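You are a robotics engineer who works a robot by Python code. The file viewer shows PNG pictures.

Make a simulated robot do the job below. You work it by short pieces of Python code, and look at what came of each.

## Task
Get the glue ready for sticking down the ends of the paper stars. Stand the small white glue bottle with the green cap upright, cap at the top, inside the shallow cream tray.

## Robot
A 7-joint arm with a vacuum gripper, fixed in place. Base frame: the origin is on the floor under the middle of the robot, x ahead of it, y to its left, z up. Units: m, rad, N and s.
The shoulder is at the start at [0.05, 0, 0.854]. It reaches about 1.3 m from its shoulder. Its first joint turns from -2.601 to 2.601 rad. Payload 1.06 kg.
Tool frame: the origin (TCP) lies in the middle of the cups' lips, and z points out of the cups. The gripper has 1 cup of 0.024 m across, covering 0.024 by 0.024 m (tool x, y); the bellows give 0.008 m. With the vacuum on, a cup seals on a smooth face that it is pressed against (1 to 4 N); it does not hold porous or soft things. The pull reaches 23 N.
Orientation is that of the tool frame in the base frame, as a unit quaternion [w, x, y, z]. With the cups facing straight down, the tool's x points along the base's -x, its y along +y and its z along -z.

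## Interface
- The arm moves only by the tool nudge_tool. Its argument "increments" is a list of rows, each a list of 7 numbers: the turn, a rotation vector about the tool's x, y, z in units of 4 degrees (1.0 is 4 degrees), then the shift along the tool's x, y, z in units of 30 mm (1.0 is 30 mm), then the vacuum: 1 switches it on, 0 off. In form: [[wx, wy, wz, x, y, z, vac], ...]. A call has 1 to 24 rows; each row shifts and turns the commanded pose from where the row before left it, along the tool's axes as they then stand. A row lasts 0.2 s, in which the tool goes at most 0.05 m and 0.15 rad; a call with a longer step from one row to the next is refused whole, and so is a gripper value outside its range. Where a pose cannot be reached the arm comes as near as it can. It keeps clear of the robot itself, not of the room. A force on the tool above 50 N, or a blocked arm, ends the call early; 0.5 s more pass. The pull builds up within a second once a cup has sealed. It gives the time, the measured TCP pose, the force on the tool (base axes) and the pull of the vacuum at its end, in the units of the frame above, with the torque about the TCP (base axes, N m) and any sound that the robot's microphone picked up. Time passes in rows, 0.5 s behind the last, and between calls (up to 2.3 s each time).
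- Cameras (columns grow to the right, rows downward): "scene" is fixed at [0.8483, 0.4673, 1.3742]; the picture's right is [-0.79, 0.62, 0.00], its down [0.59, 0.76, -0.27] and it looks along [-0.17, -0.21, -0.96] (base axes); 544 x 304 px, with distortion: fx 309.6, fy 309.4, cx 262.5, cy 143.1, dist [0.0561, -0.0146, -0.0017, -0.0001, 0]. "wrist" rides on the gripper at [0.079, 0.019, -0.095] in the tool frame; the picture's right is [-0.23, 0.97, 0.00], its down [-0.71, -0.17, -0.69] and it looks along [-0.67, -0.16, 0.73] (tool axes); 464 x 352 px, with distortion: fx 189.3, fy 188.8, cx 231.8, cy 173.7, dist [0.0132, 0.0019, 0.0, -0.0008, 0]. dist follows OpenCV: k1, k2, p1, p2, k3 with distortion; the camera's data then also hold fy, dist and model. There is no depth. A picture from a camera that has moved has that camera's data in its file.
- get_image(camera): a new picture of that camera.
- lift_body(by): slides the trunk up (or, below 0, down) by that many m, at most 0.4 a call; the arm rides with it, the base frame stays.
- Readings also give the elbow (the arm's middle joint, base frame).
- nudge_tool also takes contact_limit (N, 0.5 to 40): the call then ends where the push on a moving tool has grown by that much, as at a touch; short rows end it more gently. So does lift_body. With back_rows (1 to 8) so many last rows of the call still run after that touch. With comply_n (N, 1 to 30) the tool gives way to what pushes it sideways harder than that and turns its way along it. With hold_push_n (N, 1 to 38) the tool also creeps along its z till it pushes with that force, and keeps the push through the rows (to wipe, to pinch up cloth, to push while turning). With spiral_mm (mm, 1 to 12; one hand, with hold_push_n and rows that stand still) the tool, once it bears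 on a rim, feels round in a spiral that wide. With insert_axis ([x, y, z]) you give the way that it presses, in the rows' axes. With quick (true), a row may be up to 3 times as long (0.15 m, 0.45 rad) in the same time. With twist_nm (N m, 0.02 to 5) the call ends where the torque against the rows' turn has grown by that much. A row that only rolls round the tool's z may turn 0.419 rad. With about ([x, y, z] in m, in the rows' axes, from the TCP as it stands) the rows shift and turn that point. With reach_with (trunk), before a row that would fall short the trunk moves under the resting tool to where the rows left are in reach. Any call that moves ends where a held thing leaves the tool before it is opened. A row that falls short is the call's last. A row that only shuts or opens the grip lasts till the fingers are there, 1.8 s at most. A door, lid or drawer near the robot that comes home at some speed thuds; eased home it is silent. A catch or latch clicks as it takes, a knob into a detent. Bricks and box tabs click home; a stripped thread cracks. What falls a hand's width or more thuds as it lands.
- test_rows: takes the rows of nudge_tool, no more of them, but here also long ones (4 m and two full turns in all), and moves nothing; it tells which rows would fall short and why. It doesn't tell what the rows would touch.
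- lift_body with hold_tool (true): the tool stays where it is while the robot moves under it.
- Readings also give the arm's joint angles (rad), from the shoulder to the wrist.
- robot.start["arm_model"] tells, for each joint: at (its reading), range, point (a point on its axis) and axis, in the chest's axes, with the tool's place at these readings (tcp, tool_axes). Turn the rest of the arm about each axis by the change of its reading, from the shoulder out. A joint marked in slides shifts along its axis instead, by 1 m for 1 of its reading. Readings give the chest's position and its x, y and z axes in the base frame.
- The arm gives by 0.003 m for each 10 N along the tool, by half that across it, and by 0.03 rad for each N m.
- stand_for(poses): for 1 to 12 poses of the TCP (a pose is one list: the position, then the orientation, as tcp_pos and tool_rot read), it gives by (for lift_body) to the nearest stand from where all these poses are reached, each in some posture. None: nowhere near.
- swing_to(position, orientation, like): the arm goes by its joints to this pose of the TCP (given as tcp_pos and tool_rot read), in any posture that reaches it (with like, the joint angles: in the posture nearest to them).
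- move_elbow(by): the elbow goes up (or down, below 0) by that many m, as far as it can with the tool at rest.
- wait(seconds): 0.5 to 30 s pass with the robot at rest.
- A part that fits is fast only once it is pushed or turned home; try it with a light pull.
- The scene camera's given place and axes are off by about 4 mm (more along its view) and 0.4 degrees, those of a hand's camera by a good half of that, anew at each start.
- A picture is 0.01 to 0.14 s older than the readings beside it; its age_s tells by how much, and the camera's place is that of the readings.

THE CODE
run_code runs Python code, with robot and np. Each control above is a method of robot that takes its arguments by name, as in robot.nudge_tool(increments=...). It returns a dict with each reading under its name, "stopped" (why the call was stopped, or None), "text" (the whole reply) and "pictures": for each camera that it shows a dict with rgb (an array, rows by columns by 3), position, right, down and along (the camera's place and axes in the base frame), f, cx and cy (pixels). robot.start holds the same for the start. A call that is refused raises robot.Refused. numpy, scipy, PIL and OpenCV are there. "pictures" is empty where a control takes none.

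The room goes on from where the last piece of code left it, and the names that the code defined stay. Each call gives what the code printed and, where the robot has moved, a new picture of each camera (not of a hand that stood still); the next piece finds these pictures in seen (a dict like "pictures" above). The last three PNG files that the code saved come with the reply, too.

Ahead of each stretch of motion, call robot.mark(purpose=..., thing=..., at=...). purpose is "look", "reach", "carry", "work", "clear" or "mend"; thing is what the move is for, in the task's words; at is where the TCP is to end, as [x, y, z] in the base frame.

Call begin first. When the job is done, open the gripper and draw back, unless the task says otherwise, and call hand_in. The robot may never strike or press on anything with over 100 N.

Request:
begin()

```text
The code runs in /workdir/runs/start0.
time_s: 0.0
tcp_pos: [0.676, -0.0558, 0.6741]
tool_rot: [0.0, 0.0, 1.0, 0.0]
wrist_force: [-0.6, 0.7, 0.2]
wrist_torque: [0.01, -0.01, 0.0]
pull: 0.0
joint angles: [0.091, 1.592, 0.079, 0.07, 0.0, -1.592, -0.091]
elbow: [0.5776, -0.0481, 0.8635]
trunk travel left (down, up): [-0.349, 0.361]
chest position: [0.0, 0.001, 0.8542]
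chest axes: [[1.0, 0.0004, 0.0], [-0.0004, 1.0, 0.0], [0.0, 0.0, 1.0]]
at 0 s; pictures: scene, wrist
```

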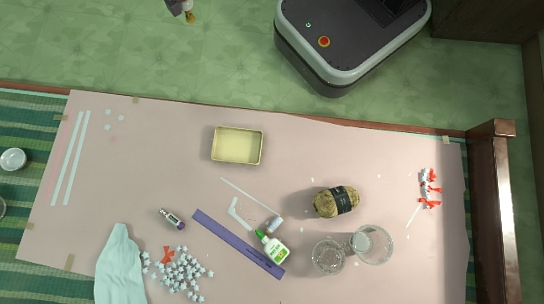

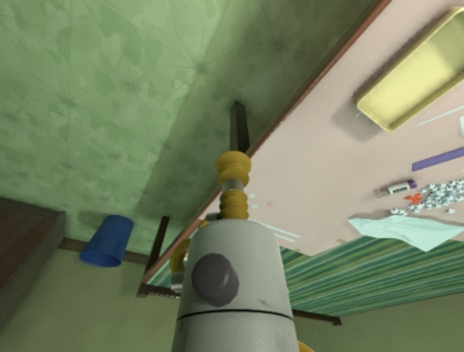

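```python
import numpy as np, cv2
from PIL import Image
s=robot.start
print(s.keys())
for k,v in s.items():
    if k not in('pictures',): print(k,v)
for c,p in s['pictures'].items():
    print(c,{k:v for k,v in p.items() if k!='rgb'})
im=s['pictures']['scene']['rgb']
Image.fromarray(im).resize((1632,912),Image.LANCZOS).save('scene.png')
Image.fromarray(im[190:300,210:320]).resize((990,990),Image.BICUBIC).save('crop.png')
```

```text
dict_keys(['stopped', 'text', 'time_s', 'tcp_pos', 'tool_rot', 'wrist_force', 'wrist_torque', 'pull', 'joint angles', 'elbow', 'trunk travel left (down, up)', 'chest position', 'chest axes', 'pictures', 'arm_model'])
stopped None
text time_s: 0.0
tcp_pos: [0.676, -0.0558, 0.6741]
tool_rot: [0.0, 0.0, 1.0, 0.0]
wrist_force: [-0.6, 0.7, 0.2]
wrist_torque: [0.01, -0.01, 0.0]
pull: 0.0
joint angles: [0.091, 1.592, 0.079, 0.07, 0.0, -1.592, -0.091]
elbow: [0.5776, -0.0481, 0.8635]
trunk travel left (down, up): [-0.349, 0.361]
chest position: [0.0, 0.001, 0.8542]
chest axes: [[1.0, 0.0004, 0.0], [-0.0004, 1.0, 0.0], [0.0, 0.0, 1.0]]
time_s 0.0
tcp_pos [0.676, -0.0558, 0.6741]
tool_rot [0.0, 0.0, 1.0, 0.0]
wrist_force [-0.6, 0.7, 0.2]
wrist_torque [0.01, -0.01, 0.0]
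pull 0.0
joint angles [0.091, 1.592, 0.079, 0.07, 0.0, -1.592, -0.091]
elbow [0.5776, -0.0481, 0.8635]
trunk travel left (down, up) [-0.349, 0.361]
chest position [0.0, 0.001, 0.8542]
chest axes [[1.0, 0.0004, 0.0], [-0.0004, 1.0, 0.0], [0.0, 0.0, 1.0]]
arm_model {'at': [0.09023, 1.59191, 0.07784, 0.07069, 0.0, -1.59191, -0.09058], 'range': [[-2.56563, 2.56563], [0.66323, 2.40855], [0.0, 0.31416], [0.0, 0.31416], [-2.86234, 2.86234], [-2.00713, 2.00713], [-3.00197, 3.00197]], 'point': [[0.05, 0.0, -0.1299], [0.05, 0.0, 0.0001], [0.486, -0.0395, 0.0094], [0.5762, -0.0476, 0.0113], [0.5762, -0.0476, 0.0113], [0.6758, -0.0566, 0.0134], [0.6758, -0.0566, -0.0516]], 'axis': [[0.0, 0.0, -1.0], [-0.0901, -0.9959, 0.0], [0.9957, -0.0901, 0.0212], [0.9957, -0.0901, 0.0212], [0.9957, -0.0901, 0.0212], [-0.0901, -0.9959, 0.0], [0.0001, 0.0, -1.0]], 'slides': [False, False, True, True, False, False, False], 'tcp': [0.6758, -0.0566, -0.1796], 'tool_axes': [[-1.0, -0.0003, -0.0001], [-0.0003, 1.0, 0.0], [0.0001, 0.0, -1.0]]}
scene {'position': array([0.8483, 0.4673, 1.3742]), 'right': array([-0.7862,  0.618 ,  0.    ]), 'down': array([ 0.5949,  0.7569, -0.2706]), 'along': array([-0.1672, -0.2127, -0.9627]), 'f': 309.6, 'cx': 262.5, 'cy': 143.1, 'fy': 309.4, 'dist': array([ 0.0561, -0.0146, -0.0017, -0.0001,  0.    ]), 'model': 'radial', 'age_s': 0.107}
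wrist {'position': array([ 0.5958, -0.0368,  0.7693]), 'right': array([2.359e-01, 9.718e-01, 9.000e-04]), 'down': array([ 0.7079, -0.1724,  0.6849]), 'along': array([ 0.6657, -0.1609, -0.7286]), 'f': 189.3, 'cx': 231.8, 'cy': 173.7, 'fy': 188.8, 'dist': array([ 0.0132,  0.0019,  0.    , -0.0008,  0.    ]), 'model': 'radial', 'age_s': 0.025}
at 0 s; pictures: scene.png, crop.png
```

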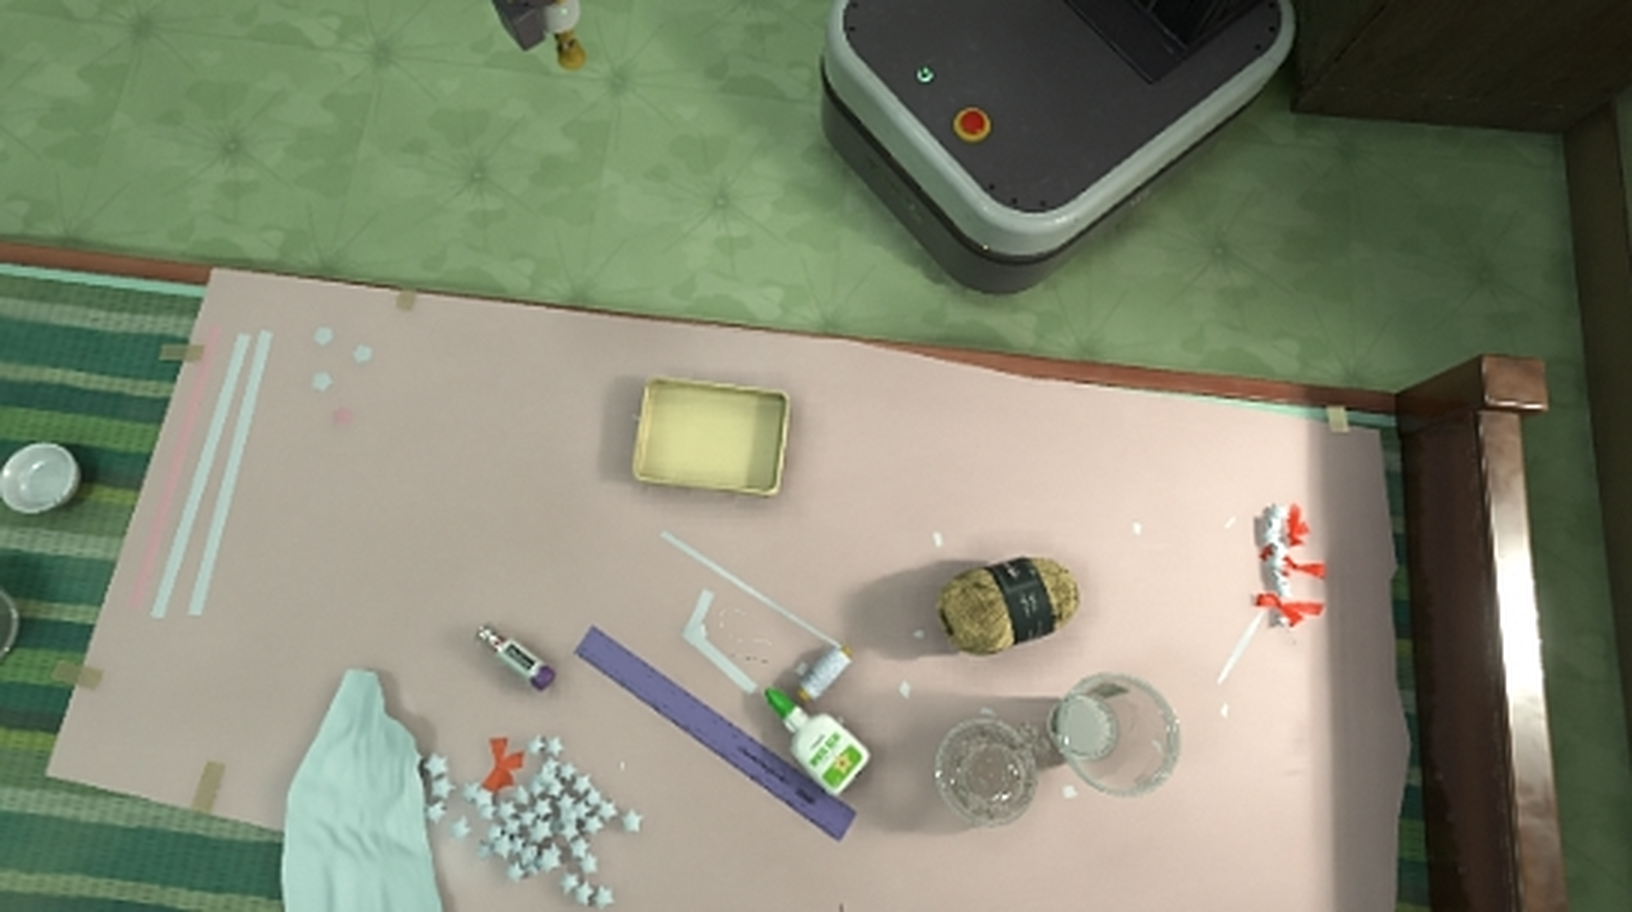

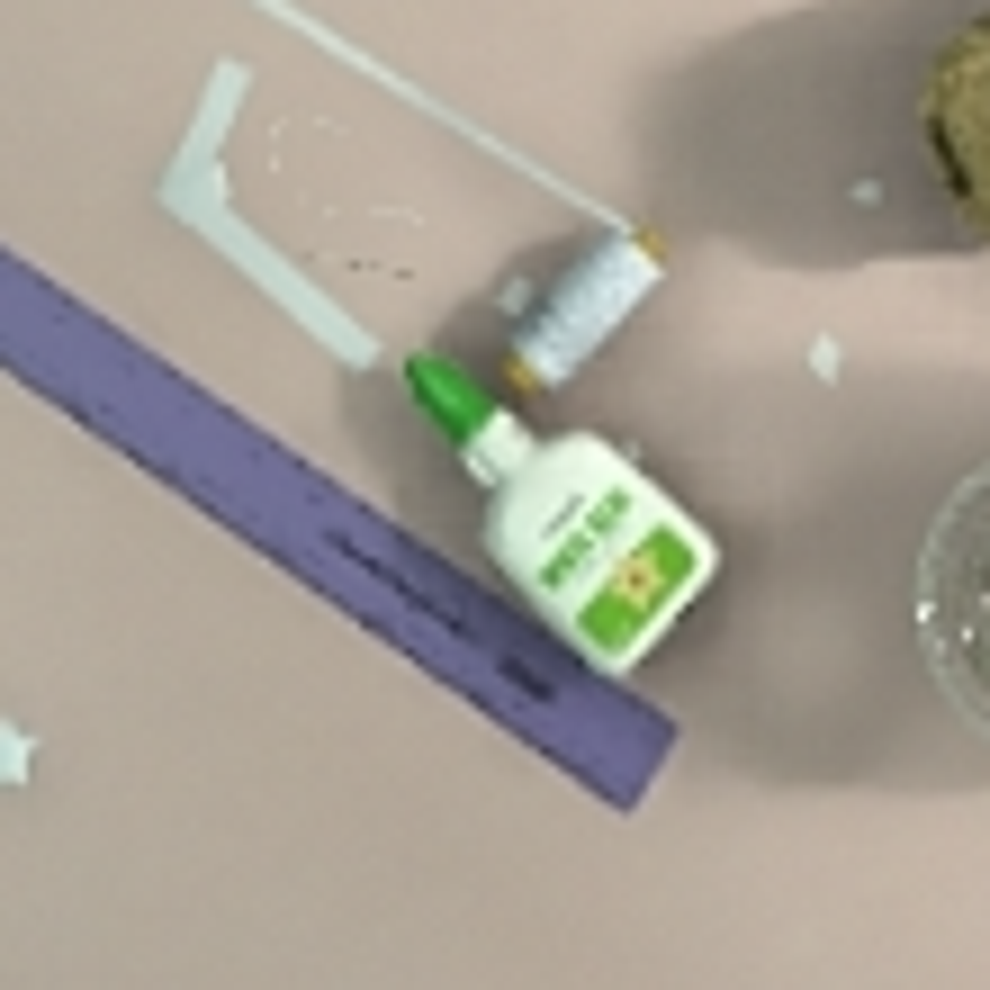

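```python
S0=s['pictures']['scene'];W0=s['pictures']['wrist']
def crop(p,x0,y0,x1,y1,k,name,grid=True):
    a=p['rgb'][y0:y1,x0:x1]
    a=cv2.resize(a,None,fx=k,fy=k,interpolation=cv2.INTER_CUBIC)
    if grid:
        a=a.copy()
        for x in range((x0//10+1)*10,x1,10):
            X=int((x-x0+.5)*k); cv2.line(a,(X,0),(X,10),(255,0,0),1); cv2.putText(a,str(x),(X-12,22),0,.4,(255,0,0),1)
        for y in range((y0//10+1)*10,y1,10):
            Y=int((y-y0+.5)*k); cv2.line(a,(0,Y),(10,Y),(255,0,0),1); cv2.putText(a,str(y),(12,Y+4),0,.4,(255,0,0),1)
    Image.fromarray(a).save(name)
crop(W0,334,0,464,260,5,'a.png')
crop(S0,195,110,285,180,12,'b.png')
crop(W0,0,0,464,352,3,'c.png',False)
```

```text
at 0 s; pictures: a.png, b.png, c.png
```

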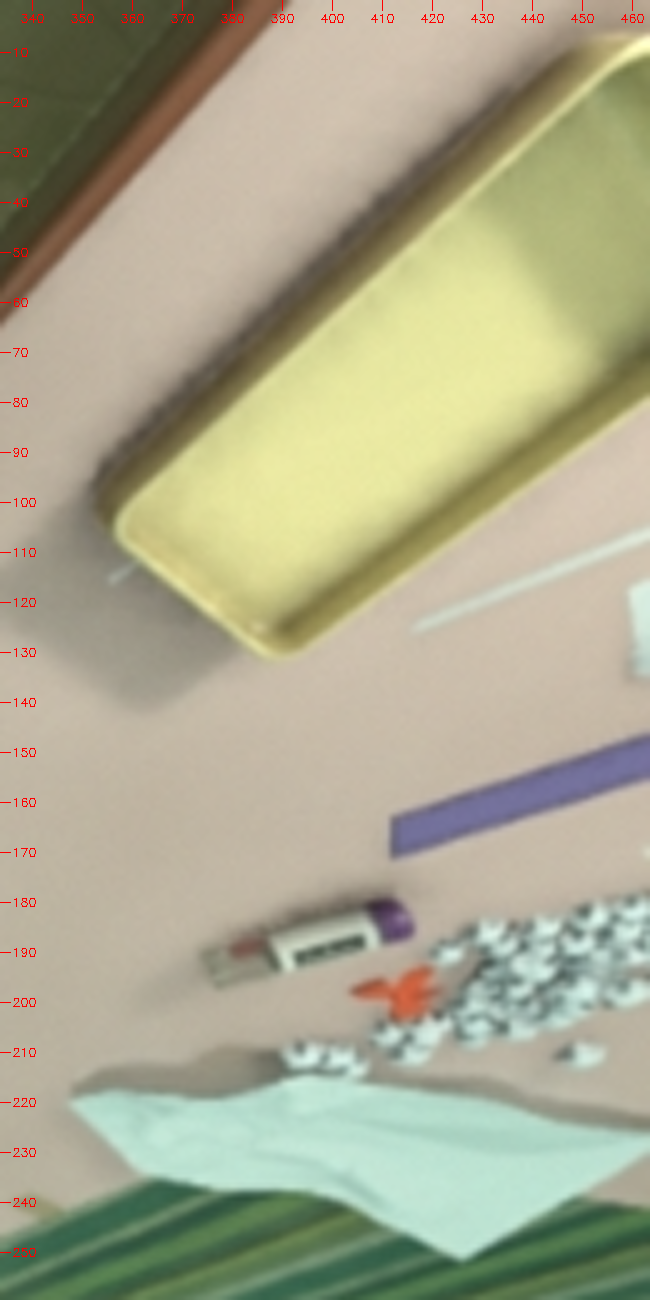

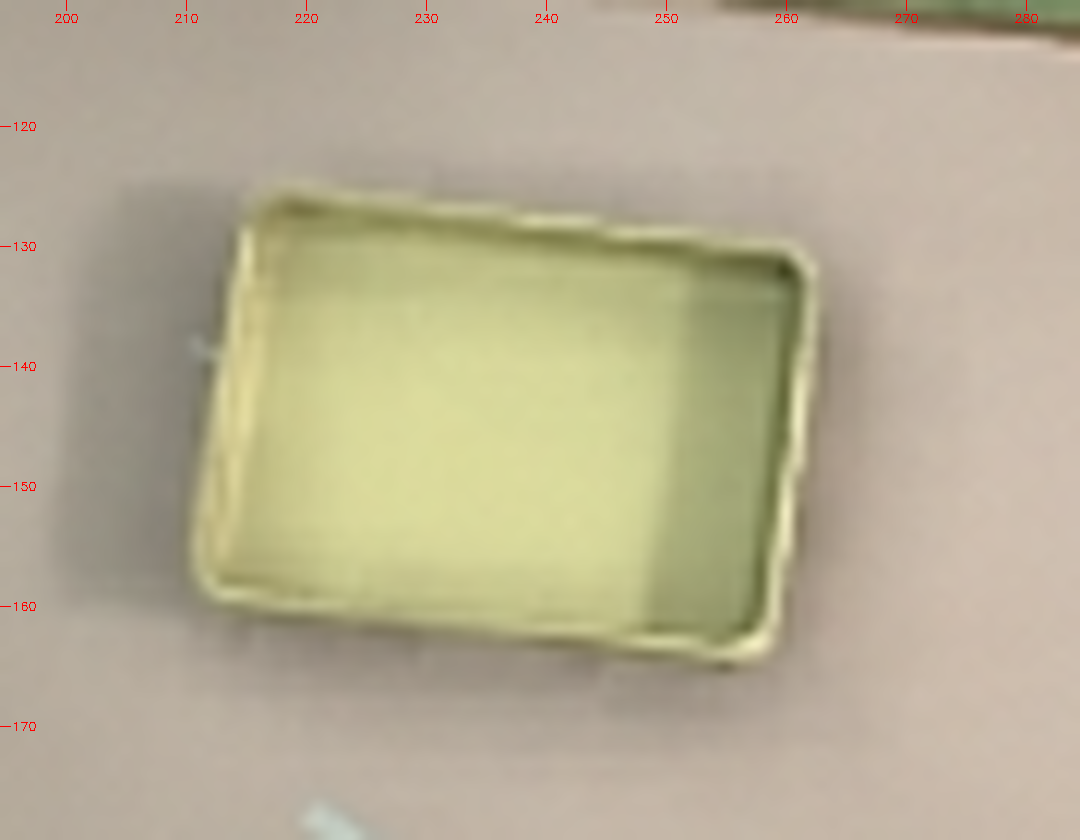

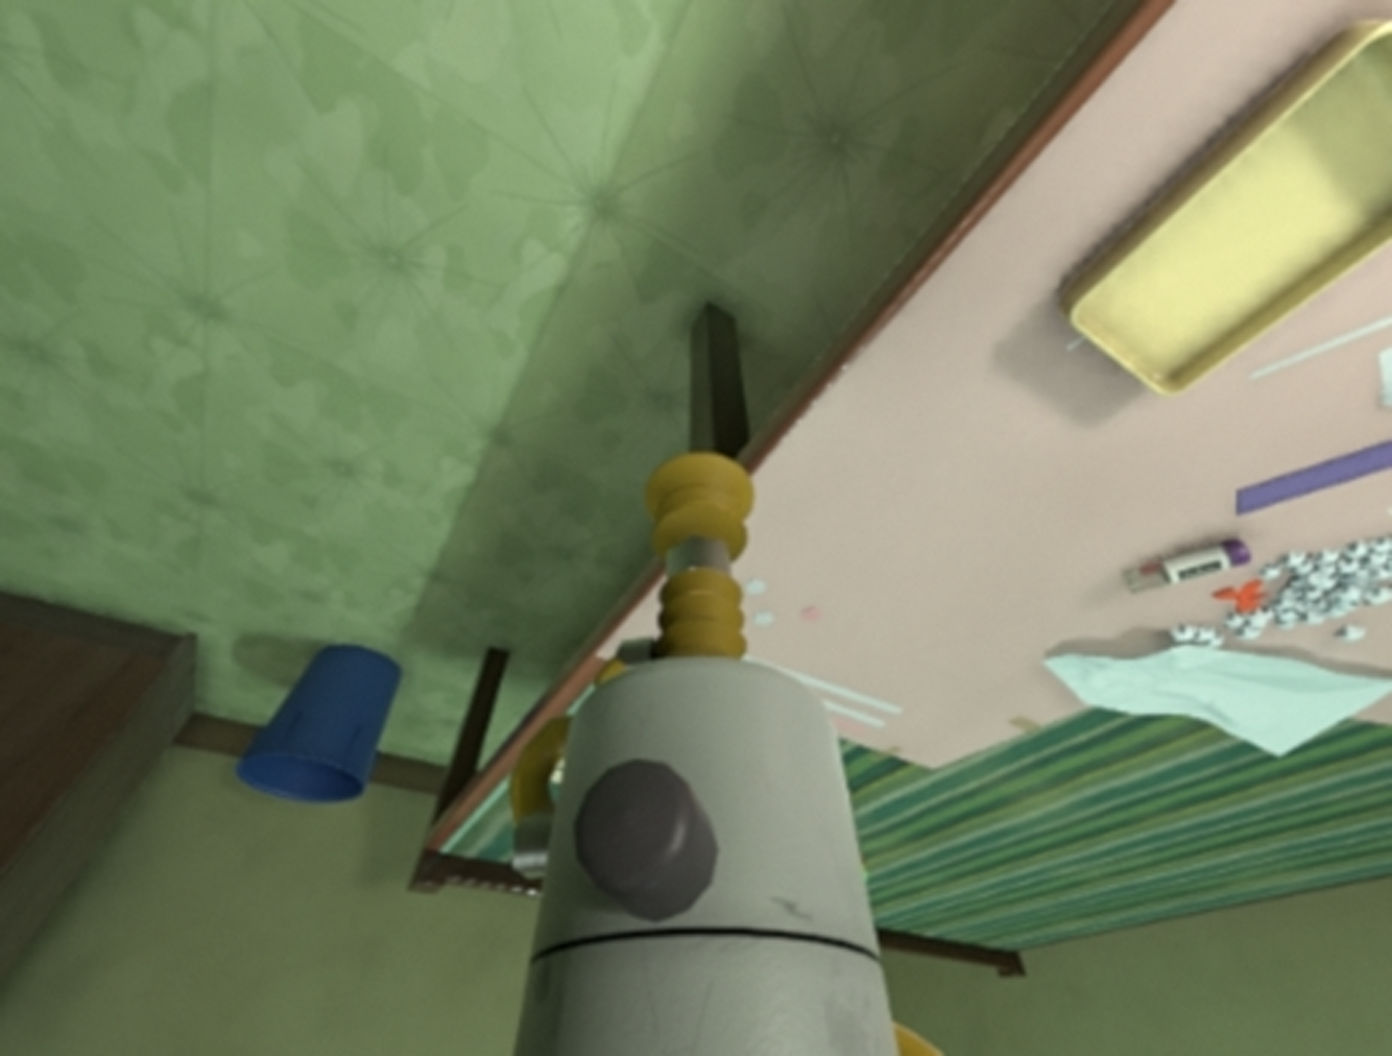

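```python
from scipy.spatial.transform import Rotation as Rot
np.set_printoptions(precision=4,suppress=True,linewidth=150)
def Kof(p): return np.array([[p['f'],0,p['cx']],[0,p.get('fy',p['f']),p['cy']],[0,0,1.]])
def Rof(p): return np.array([p['right'],p['down'],p['along']]).T
def ray(p,u,v):
    n=cv2.undistortPoints(np.array([[[u,v]]],float),Kof(p),np.array(p['dist'],float))[0,0]
    d=Rof(p)@np.array([n[0],n[1],1]); return np.array(p['position']),d/np.linalg.norm(d)
def onz(p,u,v,z):
    o,d=ray(p,u,v); return o+d*(z-o[2])/d[2]
def proj(p,X):
    X=np.atleast_2d(X).astype(float); c=(X-p['position'])@np.linalg.inv(Rof(p)).T
    return cv2.projectPoints(c,np.zeros(3),np.zeros(3),Kof(p),np.array(p['dist'],float))[0][:,0]
def tri(*obs):
    A=np.zeros((3,3));b=np.zeros(3);rs=[]
    for p,u,v in obs:
        o,d=ray(p,u,v);M=np.eye(3)-np.outer(d,d);A+=M;b+=M@o;rs.append((o,M))
    X=np.linalg.solve(A,b);return X,[round(float(np.linalg.norm(M@(X-o))),4) for o,M in rs]
print('strip end',tri((S0,220.3,177.3),(W0,416.3,125.5)))
print('ruler c1',tri((S0,197,208),(W0,411.8,163)))
print('ruler c2',tri((S0,191,217.3),(W0,411.8,171.3)))
print('tray c1',tri((S0,216.3,126.3),(W0,357.5,104.5)))
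print('tray c2',tri((S0,211.7,158.3),(W0,389,130.5)))
print('scrap',tri((S0,210.5,138.2),(W0,355.5,116)))
print('pink',tri((S0,114,138),(W0,270,204)))
print('paper corner',tri((S0,15.5,258),(W0,310,255.5)))
```

```text
strip end (array([0.8557, 0.2647, 0.4387]), [0.0027, 0.0027])
ruler c1 (array([0.9629, 0.296 , 0.4359]), [0.002, 0.002])
ruler c2 (array([0.9921, 0.3068, 0.4353]), [0.0023, 0.0023])
tray c1 (array([0.7706, 0.134 , 0.4635]), [0.0018, 0.0018])
tray c2 (array([0.8417, 0.2052, 0.4558]), [0.0026, 0.0026])
scrap (array([0.8059, 0.147 , 0.4417]), [0.0015, 0.0015])
pink (array([ 1.0381, -0.0346,  0.4403]), [0.0024, 0.0024])
paper corner (array([1.4336, 0.0938, 0.4288]), [0.0016, 0.0016])
at 0 s; pictures: none, as the robot has not moved
```

```python
def c2p(x,y): return 210+x/9-.5,190+y/9-.5
for n,(x,y),z in [('tip',(410,358),.453),('capbase',(483,428),.453),('shoulder',(515,465),.453),('bl',(618,678),.453),('br',(725,555),.453),('label',(605,550),.465),('sl',(485,530),.453),('sr',(590,432),.453),('spool1',(515,380),.45),('spool2',(655,238),.45)]:
    print(n,onz(S0,*c2p(x,y),z))
for n,u,v in [('t1',215.5,125),('t2',263,130),('t3',258.5,164.5),('t4',210.5,159)]:
    print(n,onz(S0,u,v,.462))
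for n,u,v,z in [('yarn',336,202,.48),('glass1',329,257,.52),('glass2',372,245,.55),('post',505,127,.75),('edge',200,103,.44),('edge',400,128,.44)]:
    print(n,onz(S0,u,v,z))
crop(S0,245,215,305,280,16,'a.png')
crop(S0,295,175,405,290,8,'b.png')
```

```text
tip [0.8633 0.452  0.453 ]
capbase [0.8581 0.4829 0.453 ]
shoulder [0.857  0.4978 0.453 ]
bl [0.8706 0.5658 0.453 ]
br [0.8221 0.5588 0.453 ]
label [0.8505 0.5338 0.465 ]
sl [0.8763 0.507  0.453 ]
sr [0.8323 0.5047 0.453 ]
spool1 [0.8412 0.4778 0.45  ]
spool2 [0.7785 0.4714 0.45  ]
t1 [0.7686 0.1296 0.462 ]
t2 [0.6626 0.2336 0.462 ]
t3 [0.7406 0.3108 0.462 ]
t4 [0.8438 0.2081 0.462 ]
yarn [0.6365 0.5352 0.48  ]
glass1 [0.7539 0.6246 0.52  ]
glass2 [0.6536 0.6637 0.55  ]
post [0.3249 0.6124 0.75  ]
edge [0.7619 0.0296 0.44  ]
edge [0.3158 0.4896 0.44  ]
at 0 s; pictures: a.png, b.png
```

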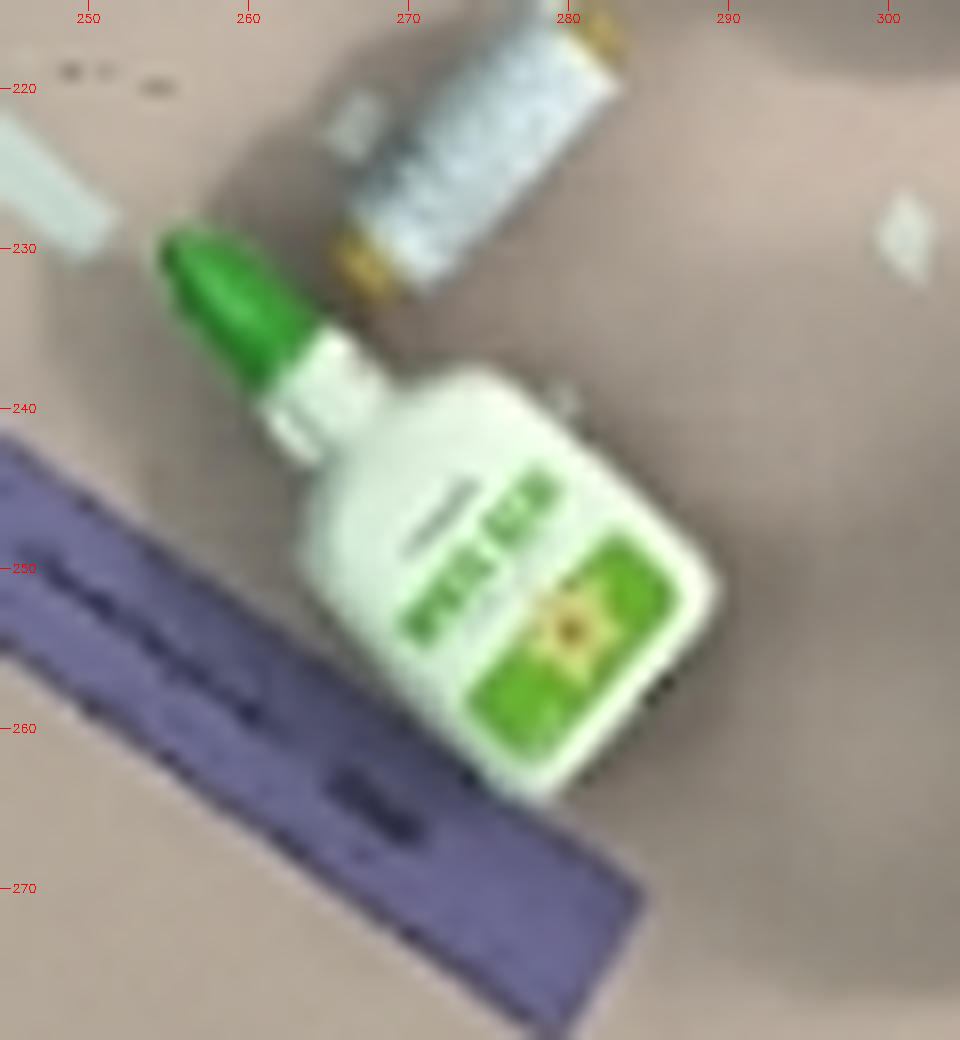

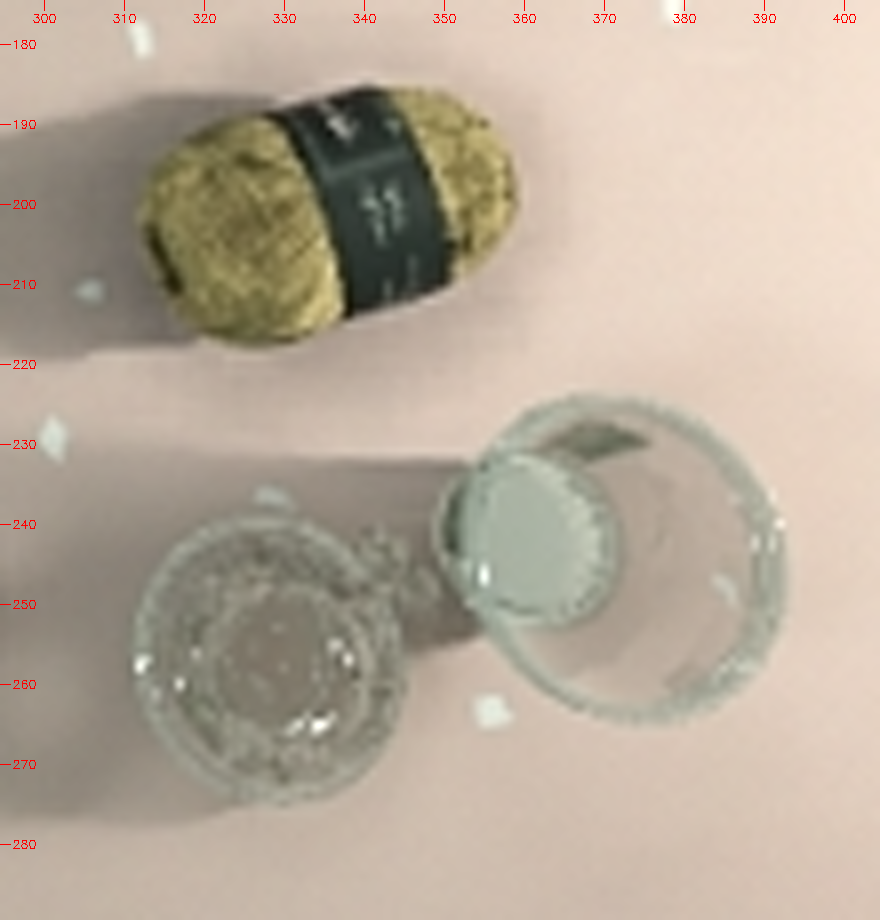

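```python
def q2R(q): return Rot.from_quat([q[1],q[2],q[3],q[0]]).as_matrix()
def R2q(R):
    q=Rot.from_matrix(R).as_quat(); return [q[3],q[0],q[1],q[2]]
R0=q2R(s['tool_rot']);P0=np.array(s['tcp_pos'])
ims=[robot.get_image(camera='scene')['pictures']['scene']['rgb'].astype(float) for i in range(6)]
SA=dict(S0);SA['rgb']=np.mean(ims,0).astype(np.uint8)
crop(SA,150,0,215,35,18,'a.png')
for t in [(0,0,0),(0,0,-.02),(0,0,-.045),(0,0,-.07),(0,0,-.1),(0.03,0,-.06),(-0.03,0,-.06),(0,.03,-.06),(0,-.03,-.06),(.079,.019,-.095)]:
    print(t,proj(S0,P0+R0@np.array(t)),proj(W0,P0+R0@np.array(t)))
crop(W0,150,140,330,352,5,'b.png')
```

```text
(0, 0, 0) [[190.2296  24.1647]] [[232.3521 165.9722]]
(0, 0, -0.02) [[188.4196  19.0481]] [[232.4533 188.2089]]
(0, 0, -0.045) [[186.0232  12.2759]] [[232.6155 225.8511]]
(0, 0, -0.07) [[183.4636   5.0453]] [[232.8375 282.182 ]]
(0, 0, -0.1) [[180.1522  -4.3054]] [[233.2419 404.671 ]]
(0.03, 0, -0.06) [[194.7378   1.4958]] [[211.4887 218.4405]]
(-0.03, 0, -0.06) [[174.1331  14.5589]] [[245.7086 279.9222]]
(0, 0.03, -0.06) [[191.7294  16.5818]] [[304.4579 249.1515]]
(0, -0.03, -0.06) [[177.3771  -0.4877]] [[168.8565 263.4657]]
(0.079, 0.019, -0.095) [[213.5095 -14.854 ]] [[288.8857 317.3978]]
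at 0 s; pictures: a.png, b.png
```

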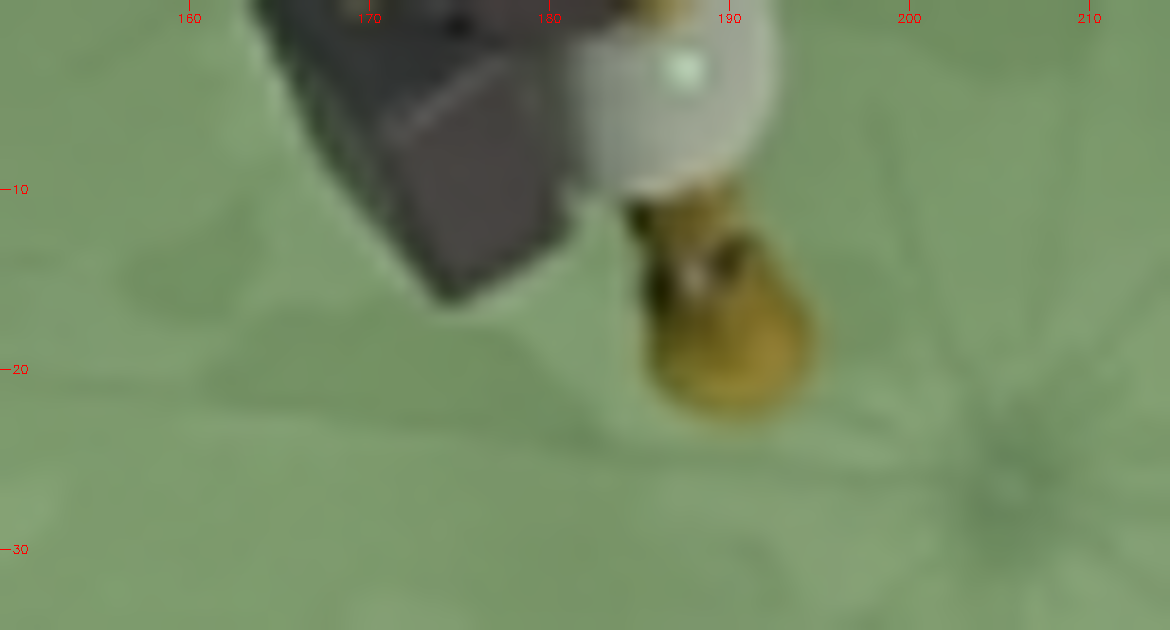

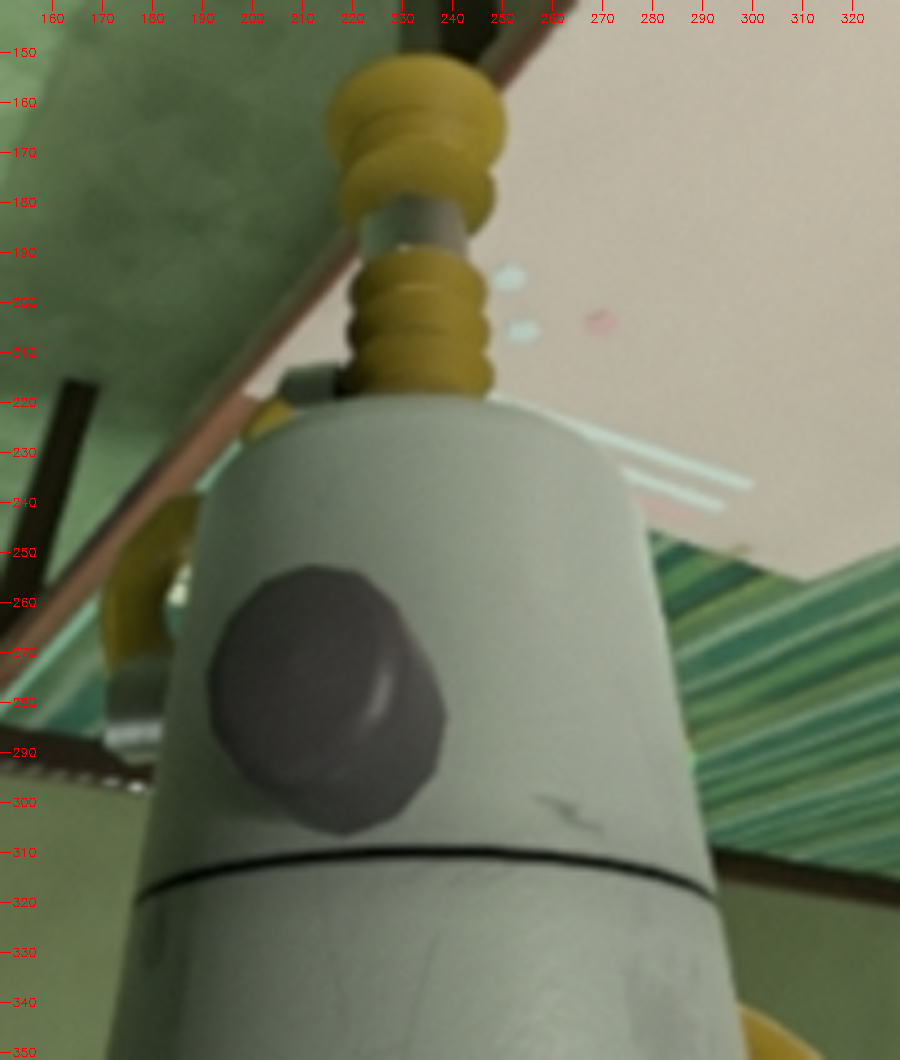

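```python
from scipy.optimize import least_squares
AM=s['arm_model'];CH=np.array(s['chest position'])
def fk(q,chest=CH,all=False):
    R=np.eye(3);t=np.zeros(3);pts=[]
    for i in range(7):
        a=np.array(AM['axis'][i]);a/=np.linalg.norm(a);p=np.array(AM['point'][i]);d=q[i]-AM['at'][i]
        if AM['slides'][i]: t=t+R@(a*d)
        else:
            Ri=Rot.from_rotvec(a*d).as_matrix(); t=t+R@(p-Ri@p);R=R@Ri
        pts.append(R@p+t+chest)
    P=R@np.array(AM['tcp'])+t+chest;Rt=R@np.array(AM['tool_axes']).T
    return (P,Rt,pts) if all else (P,Rt)
lo,hi=np.array(AM['range']).T
def ik(P,R,q0,chest=CH):
    def f(q):
        p,r=fk(q,chest);return np.r_[p-P,.3*Rot.from_matrix(r.T@R).as_rotvec(),.1*(q[2]-q[3])]
    r=least_squares(f,np.clip(q0,lo+1e-4,hi-1e-4),bounds=(lo,hi));return r.x,np.linalg.norm(r.fun)
def frame(z,d,az):
    # tool z = z ; tool direction at azimuth az (deg) = d
    z=np.array(z,float);z/=np.linalg.norm(z);d=np.array(d,float);d-=z*(d@z);d/=np.linalg.norm(d)
    return np.array([d,np.cross(z,d),z]).T@Rot.from_euler('z',-az,degrees=True).as_matrix()
b=np.array([-.152,.988,0]);n=np.array([.718,.696,0])
for az in (100,280):
    Rp=frame([0,0,-1],b,az);Rl=frame(n,[0,0,-1],az)
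    print(az)
    for j7 in(-2,2): print(' pick',ik(np.array([.85,.53,.465]),Rp,[-.5,1.4,.2,.2,0,-1.4,j7]))
    for g in ([0,1,.1,.1,-.9,.8,2],[0,1,.1,.1,-.9,.8,-2],[0,1,.1,.1,2.2,-.8,1],[0,1,.1,.1,2.2,-.8,-1]):
        print(' place',ik(np.array([.74,.205,.485]),Rl,g))
```

```text
100
 pick (array([-0.5842,  1.3689,  0.2495,  0.2495, -0.    , -1.369 ,  0.257 ]), np.float64(1.536378225717245e-08))
 pick (array([-0.5842,  1.3689,  0.2495,  0.2495, -0.    , -1.369 ,  0.257 ]), np.float64(2.384677280990568e-10))
 place (array([-0.1257,  0.9843,  0.0937,  0.0937, -0.9357,  0.8419, -1.0105]), np.float64(9.971956005946023e-09))
 place (array([-0.1257,  0.9843,  0.0937,  0.0937, -0.9357,  0.8419, -1.0105]), np.float64(1.8877440083124073e-14))
 place (array([-0.1257,  0.9842,  0.0937,  0.0937,  2.2058, -0.842 ,  2.1311]), np.float64(9.919936399831913e-13))
 place (array([-0.2179,  1.1967,  0.0728,  0.0728,  1.2082, -0.4027, -3.002 ]), np.float64(0.1677833425174204))
280
 pick (array([-0.5842,  1.3688,  0.2495,  0.2495, -0.    , -1.3689, -2.8846]), np.float64(2.6227064367865457e-08))
 pick (array([-0.5271,  1.3616,  0.2466,  0.2466,  0.1368, -1.3388,  3.002 ]), np.float64(0.10547593786543817))
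 place (array([-0.1257,  0.9843,  0.0937,  0.0937, -0.9358,  0.8419,  2.1312]), np.float64(1.3425368345451386e-14))
 place (array([-0.218 ,  1.1967,  0.0728,  0.0728, -1.9334,  0.4026, -3.002 ]), np.float64(0.16778763352157305))
 place (array([-0.1256,  0.9842,  0.0937,  0.0937,  2.2058, -0.842 , -1.0104]), np.float64(1.696567634424878e-11))
 place (array([-0.1256,  0.9842,  0.0937,  0.0937,  2.2058, -0.842 , -1.0104]), np.float64(4.560635537228086e-14))
at 0 s; pictures: none, as the robot has not moved
```

```python
cmdP,cmdR=P0.copy(),R0.copy()
def rows_for(poses,vac,P=None,R=None):
    P=cmdP if P is None else P;R=cmdR if R is None else R;rows=[]
    for p,r in poses:
        w=Rot.from_matrix(R.T@r).as_rotvec()/np.radians(4);t=R.T@(p-P)/.03
        rows.append([*map(float,w),*map(float,t),vac]);P,R=p,r
    return rows
def ease(N):
    t=np.arange(1,N+1)/N;return t*t*(3-2*t)
def line(P1,R1,N,P=None,R=None,lin=False):
    P=cmdP if P is None else P;R=cmdR if R is None else R
    w=Rot.from_matrix(R.T@R1).as_rotvec()
    return [(P+(np.array(P1)-P)*u,R@Rot.from_rotvec(w*u).as_matrix()) for u in (np.arange(1,N+1)/N if lin else ease(N))]
LOG=[]
def go(poses,vac,**k):
    global cmdP,cmdR
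    r=robot.nudge_tool(increments=rows_for(poses,vac),**k)
    if r['stopped']: cmdP,cmdR=np.array(r['tcp_pos']),q2R(r['tool_rot'])
    else: cmdP,cmdR=poses[-1]
    print(r['text']);print('cmd',cmdP,np.array(R2q(cmdR)));LOG.append(r);return r
Rpick=frame([0,0,-1],b,100);Phov=np.array([.85,.53,.53])
u=.42
Pm=P0+(Phov-P0)*u;Rm=R0@Rot.from_rotvec(Rot.from_matrix(R0.T@Rpick).as_rotvec()*u).as_matrix()
robot.mark(purpose='reach',thing='small white glue bottle with the green cap',at=[.85,.53,.465])
r=go(line(Pm,Rm,10),0)
```

```text
time_s: 2.5
tcp_pos: [0.7477, 0.1895, 0.6153]
tool_rot: [0.0, -0.066, 0.998, 0.0]
wrist_force: [0.1, -0.2, 0.1]
wrist_torque: [-0.02, 0.01, 0.03]
pull: 0.1
joint angles: [-0.265, 1.506, 0.126, 0.119, 0.002, -1.504, 0.131]
elbow: [0.6506, 0.1627, 0.8132]
joints allow a turn about the tool's z of: [2.793, -3.142]
trunk travel left (down, up): [-0.349, 0.361]
chest position: [0.0, 0.0011, 0.8542]
chest axes: [[1.0, 0.0, 0.0], [0.0, 1.0, -0.0001], [0.0, 0.0001, 1.0]]
cmd [0.7491 0.1902 0.6136] [ 0.     -0.0687  0.9976  0.    ]
at 3 s; pictures: scene, wrist
```

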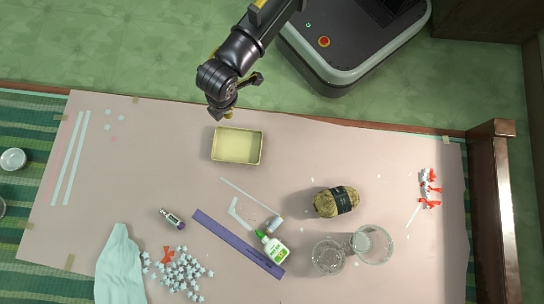

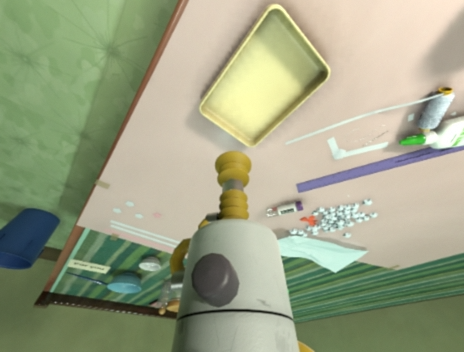

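```python
def shot(c,N=4):
    rs=[robot.get_image(camera=c) for i in range(N)]
    p=dict(rs[-1]['pictures'][c]);p['rgb']=np.mean([r['pictures'][c]['rgb'] for r in rs],0).astype(np.uint8);p['r']={k:v for k,v in rs[-1].items() if k!='pictures'}
    return p
S1=shot('scene');W1=shot('wrist')
print(W1['r']);print({k:v for k,v in W1.items() if k not in('rgb','r')});print({k:v for k,v in seen['wrist'].items() if k not in('rgb','r')})
crop(S1,180,10,300,135,9,'a.png')
crop(W1,185,0,345,160,7,'b.png')
crop(W1,260,70,464,280,6,'c.png')
```

```text
{'stopped': None, 'text': 'taken', 'taken': ''}
{'position': array([0.6679, 0.1979, 0.7081]), 'right': array([0.1038, 0.9946, 0.0029]), 'down': array([ 0.7237, -0.0775,  0.6857]), 'along': array([ 0.6822, -0.069 , -0.7279]), 'f': 189.3, 'cx': 231.8, 'cy': 173.7, 'fy': 188.8, 'dist': array([ 0.0132,  0.0019,  0.    , -0.0008,  0.    ]), 'model': 'radial', 'age_s': 0.039}
{'position': array([0.6679, 0.1979, 0.7081]), 'right': array([0.1038, 0.9946, 0.0029]), 'down': array([ 0.7237, -0.0775,  0.6857]), 'along': array([ 0.6822, -0.069 , -0.7279]), 'f': 189.3, 'cx': 231.8, 'cy': 173.7, 'fy': 188.8, 'dist': array([ 0.0132,  0.0019,  0.    , -0.0008,  0.    ]), 'model': 'radial', 'age_s': 0.039}
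at 3 s; pictures: a.png, b.png, c.png
```

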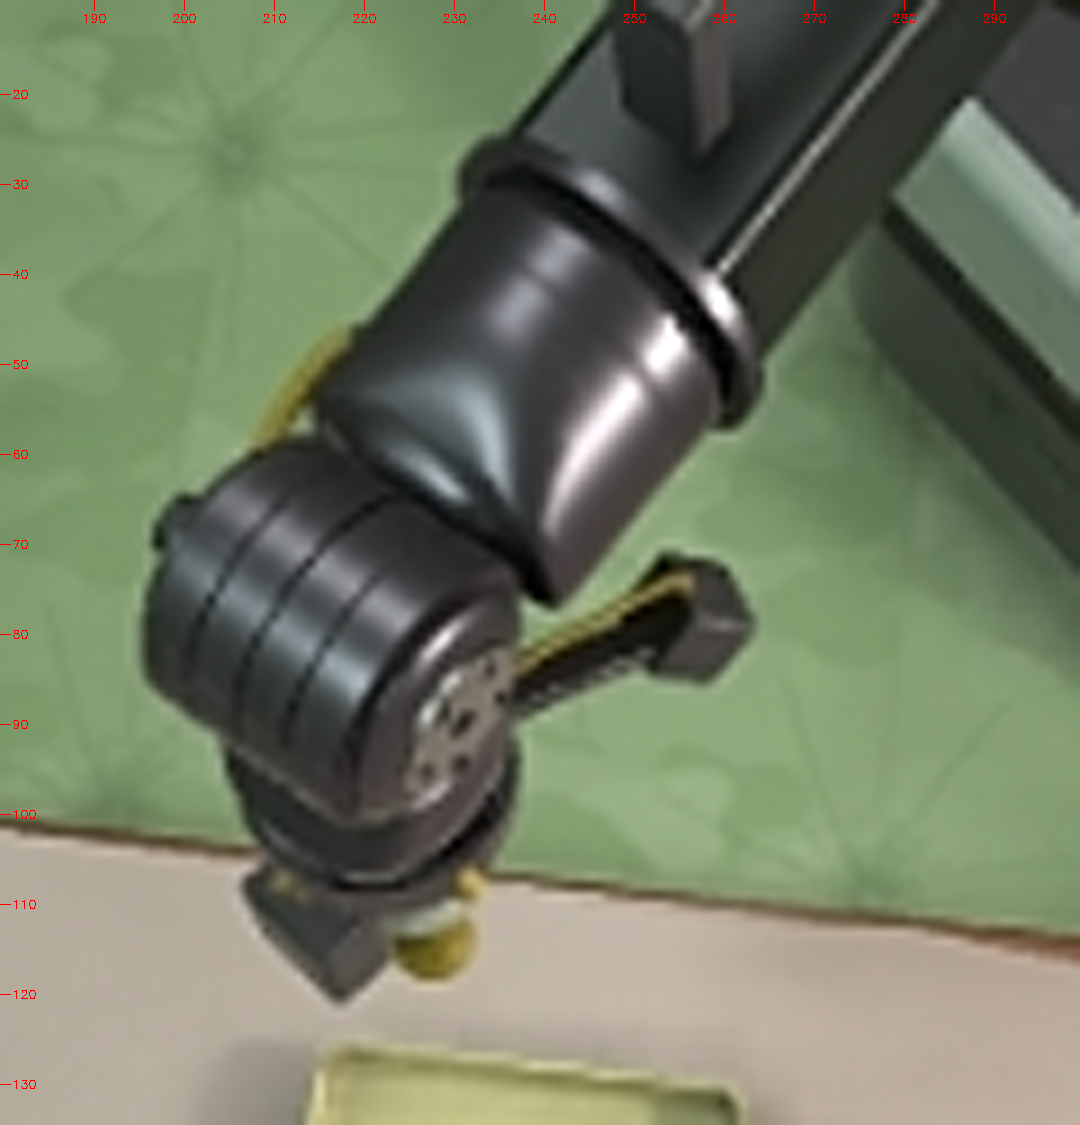

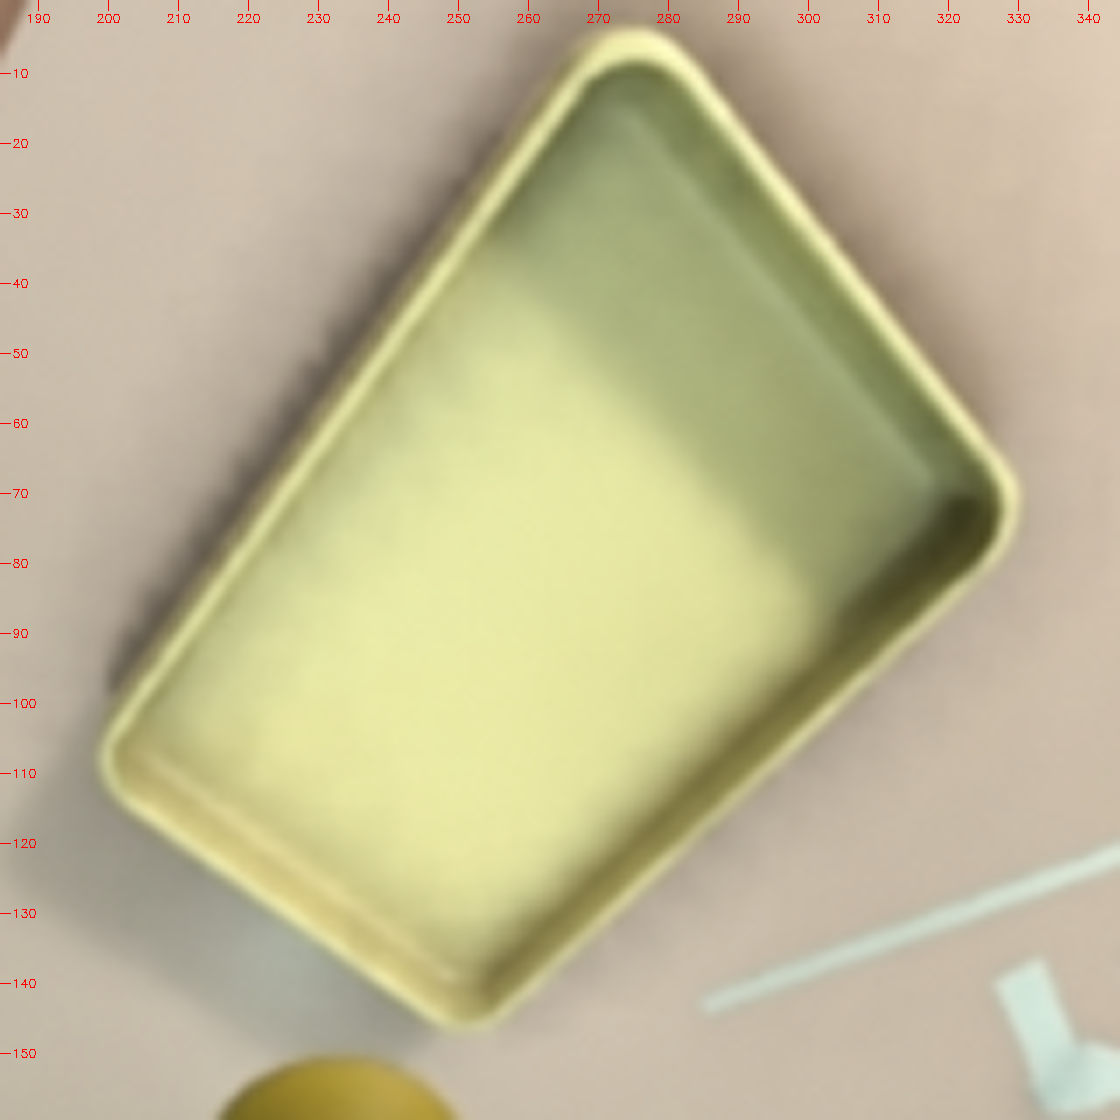

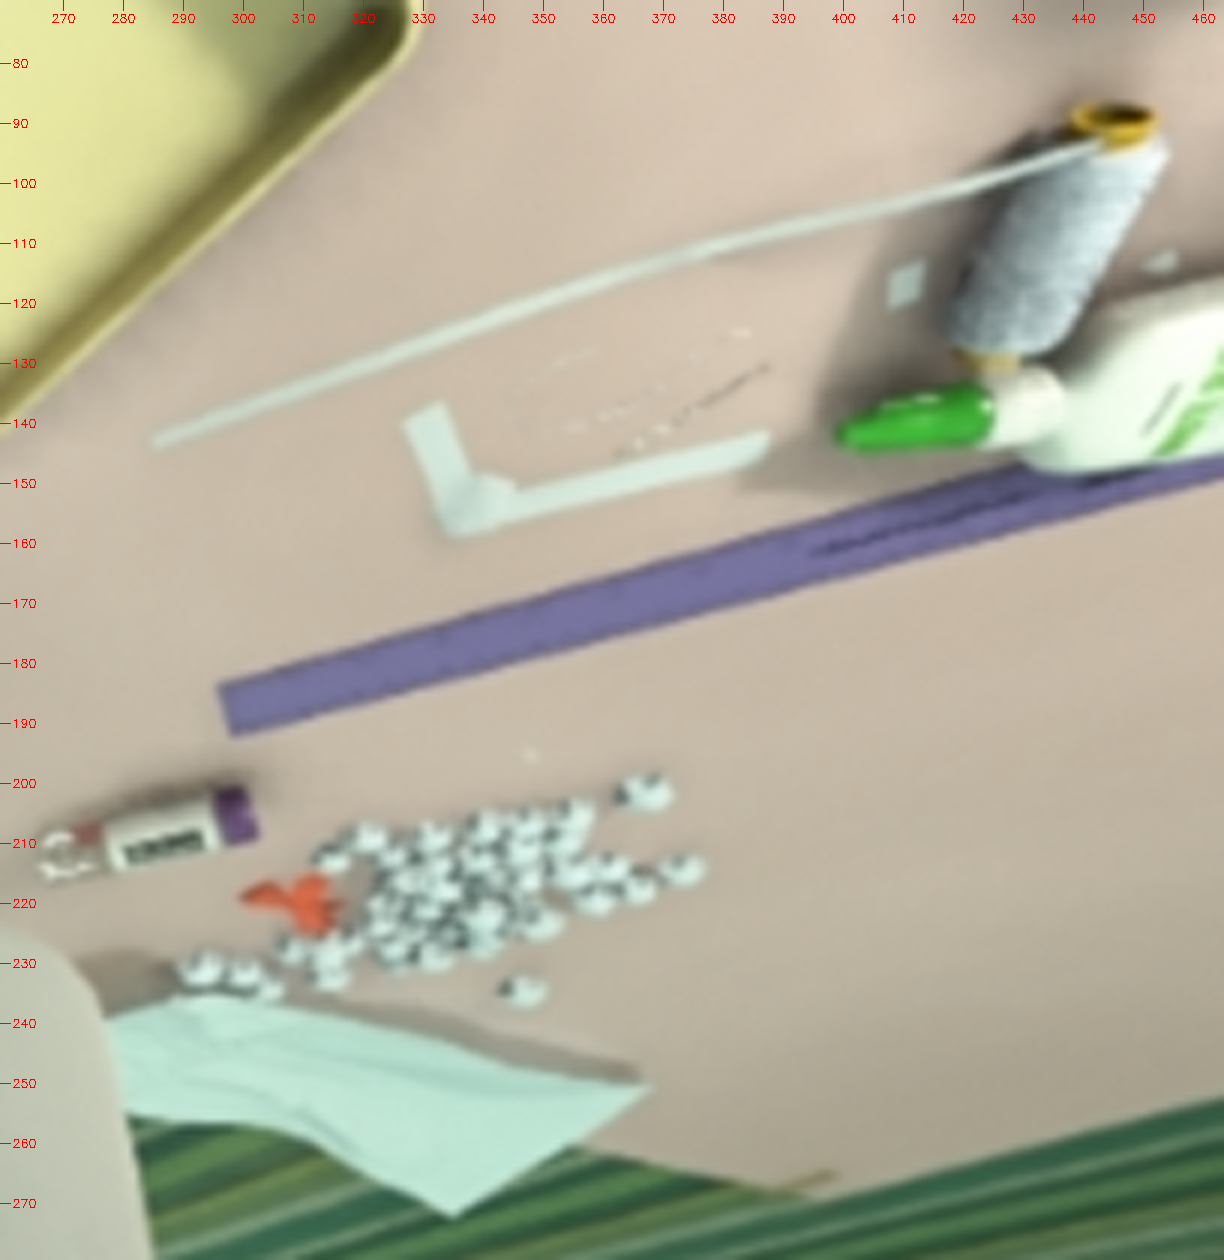

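```python
P1,R1=np.array(r['tcp_pos']),q2R(r['tool_rot'])
print(proj(S1,P1),proj(S1,W1['position']))
crop(SA,175,165,300,290,9,'a.png')
crop(SA,0,80,150,200,8,'b.png')
crop(W1,70,170,200,260,9,'c.png')
```

```text
[[226.9088 118.2014]] [[251.9989  87.3208]]
at 3 s; pictures: a.png, b.png, c.png
```

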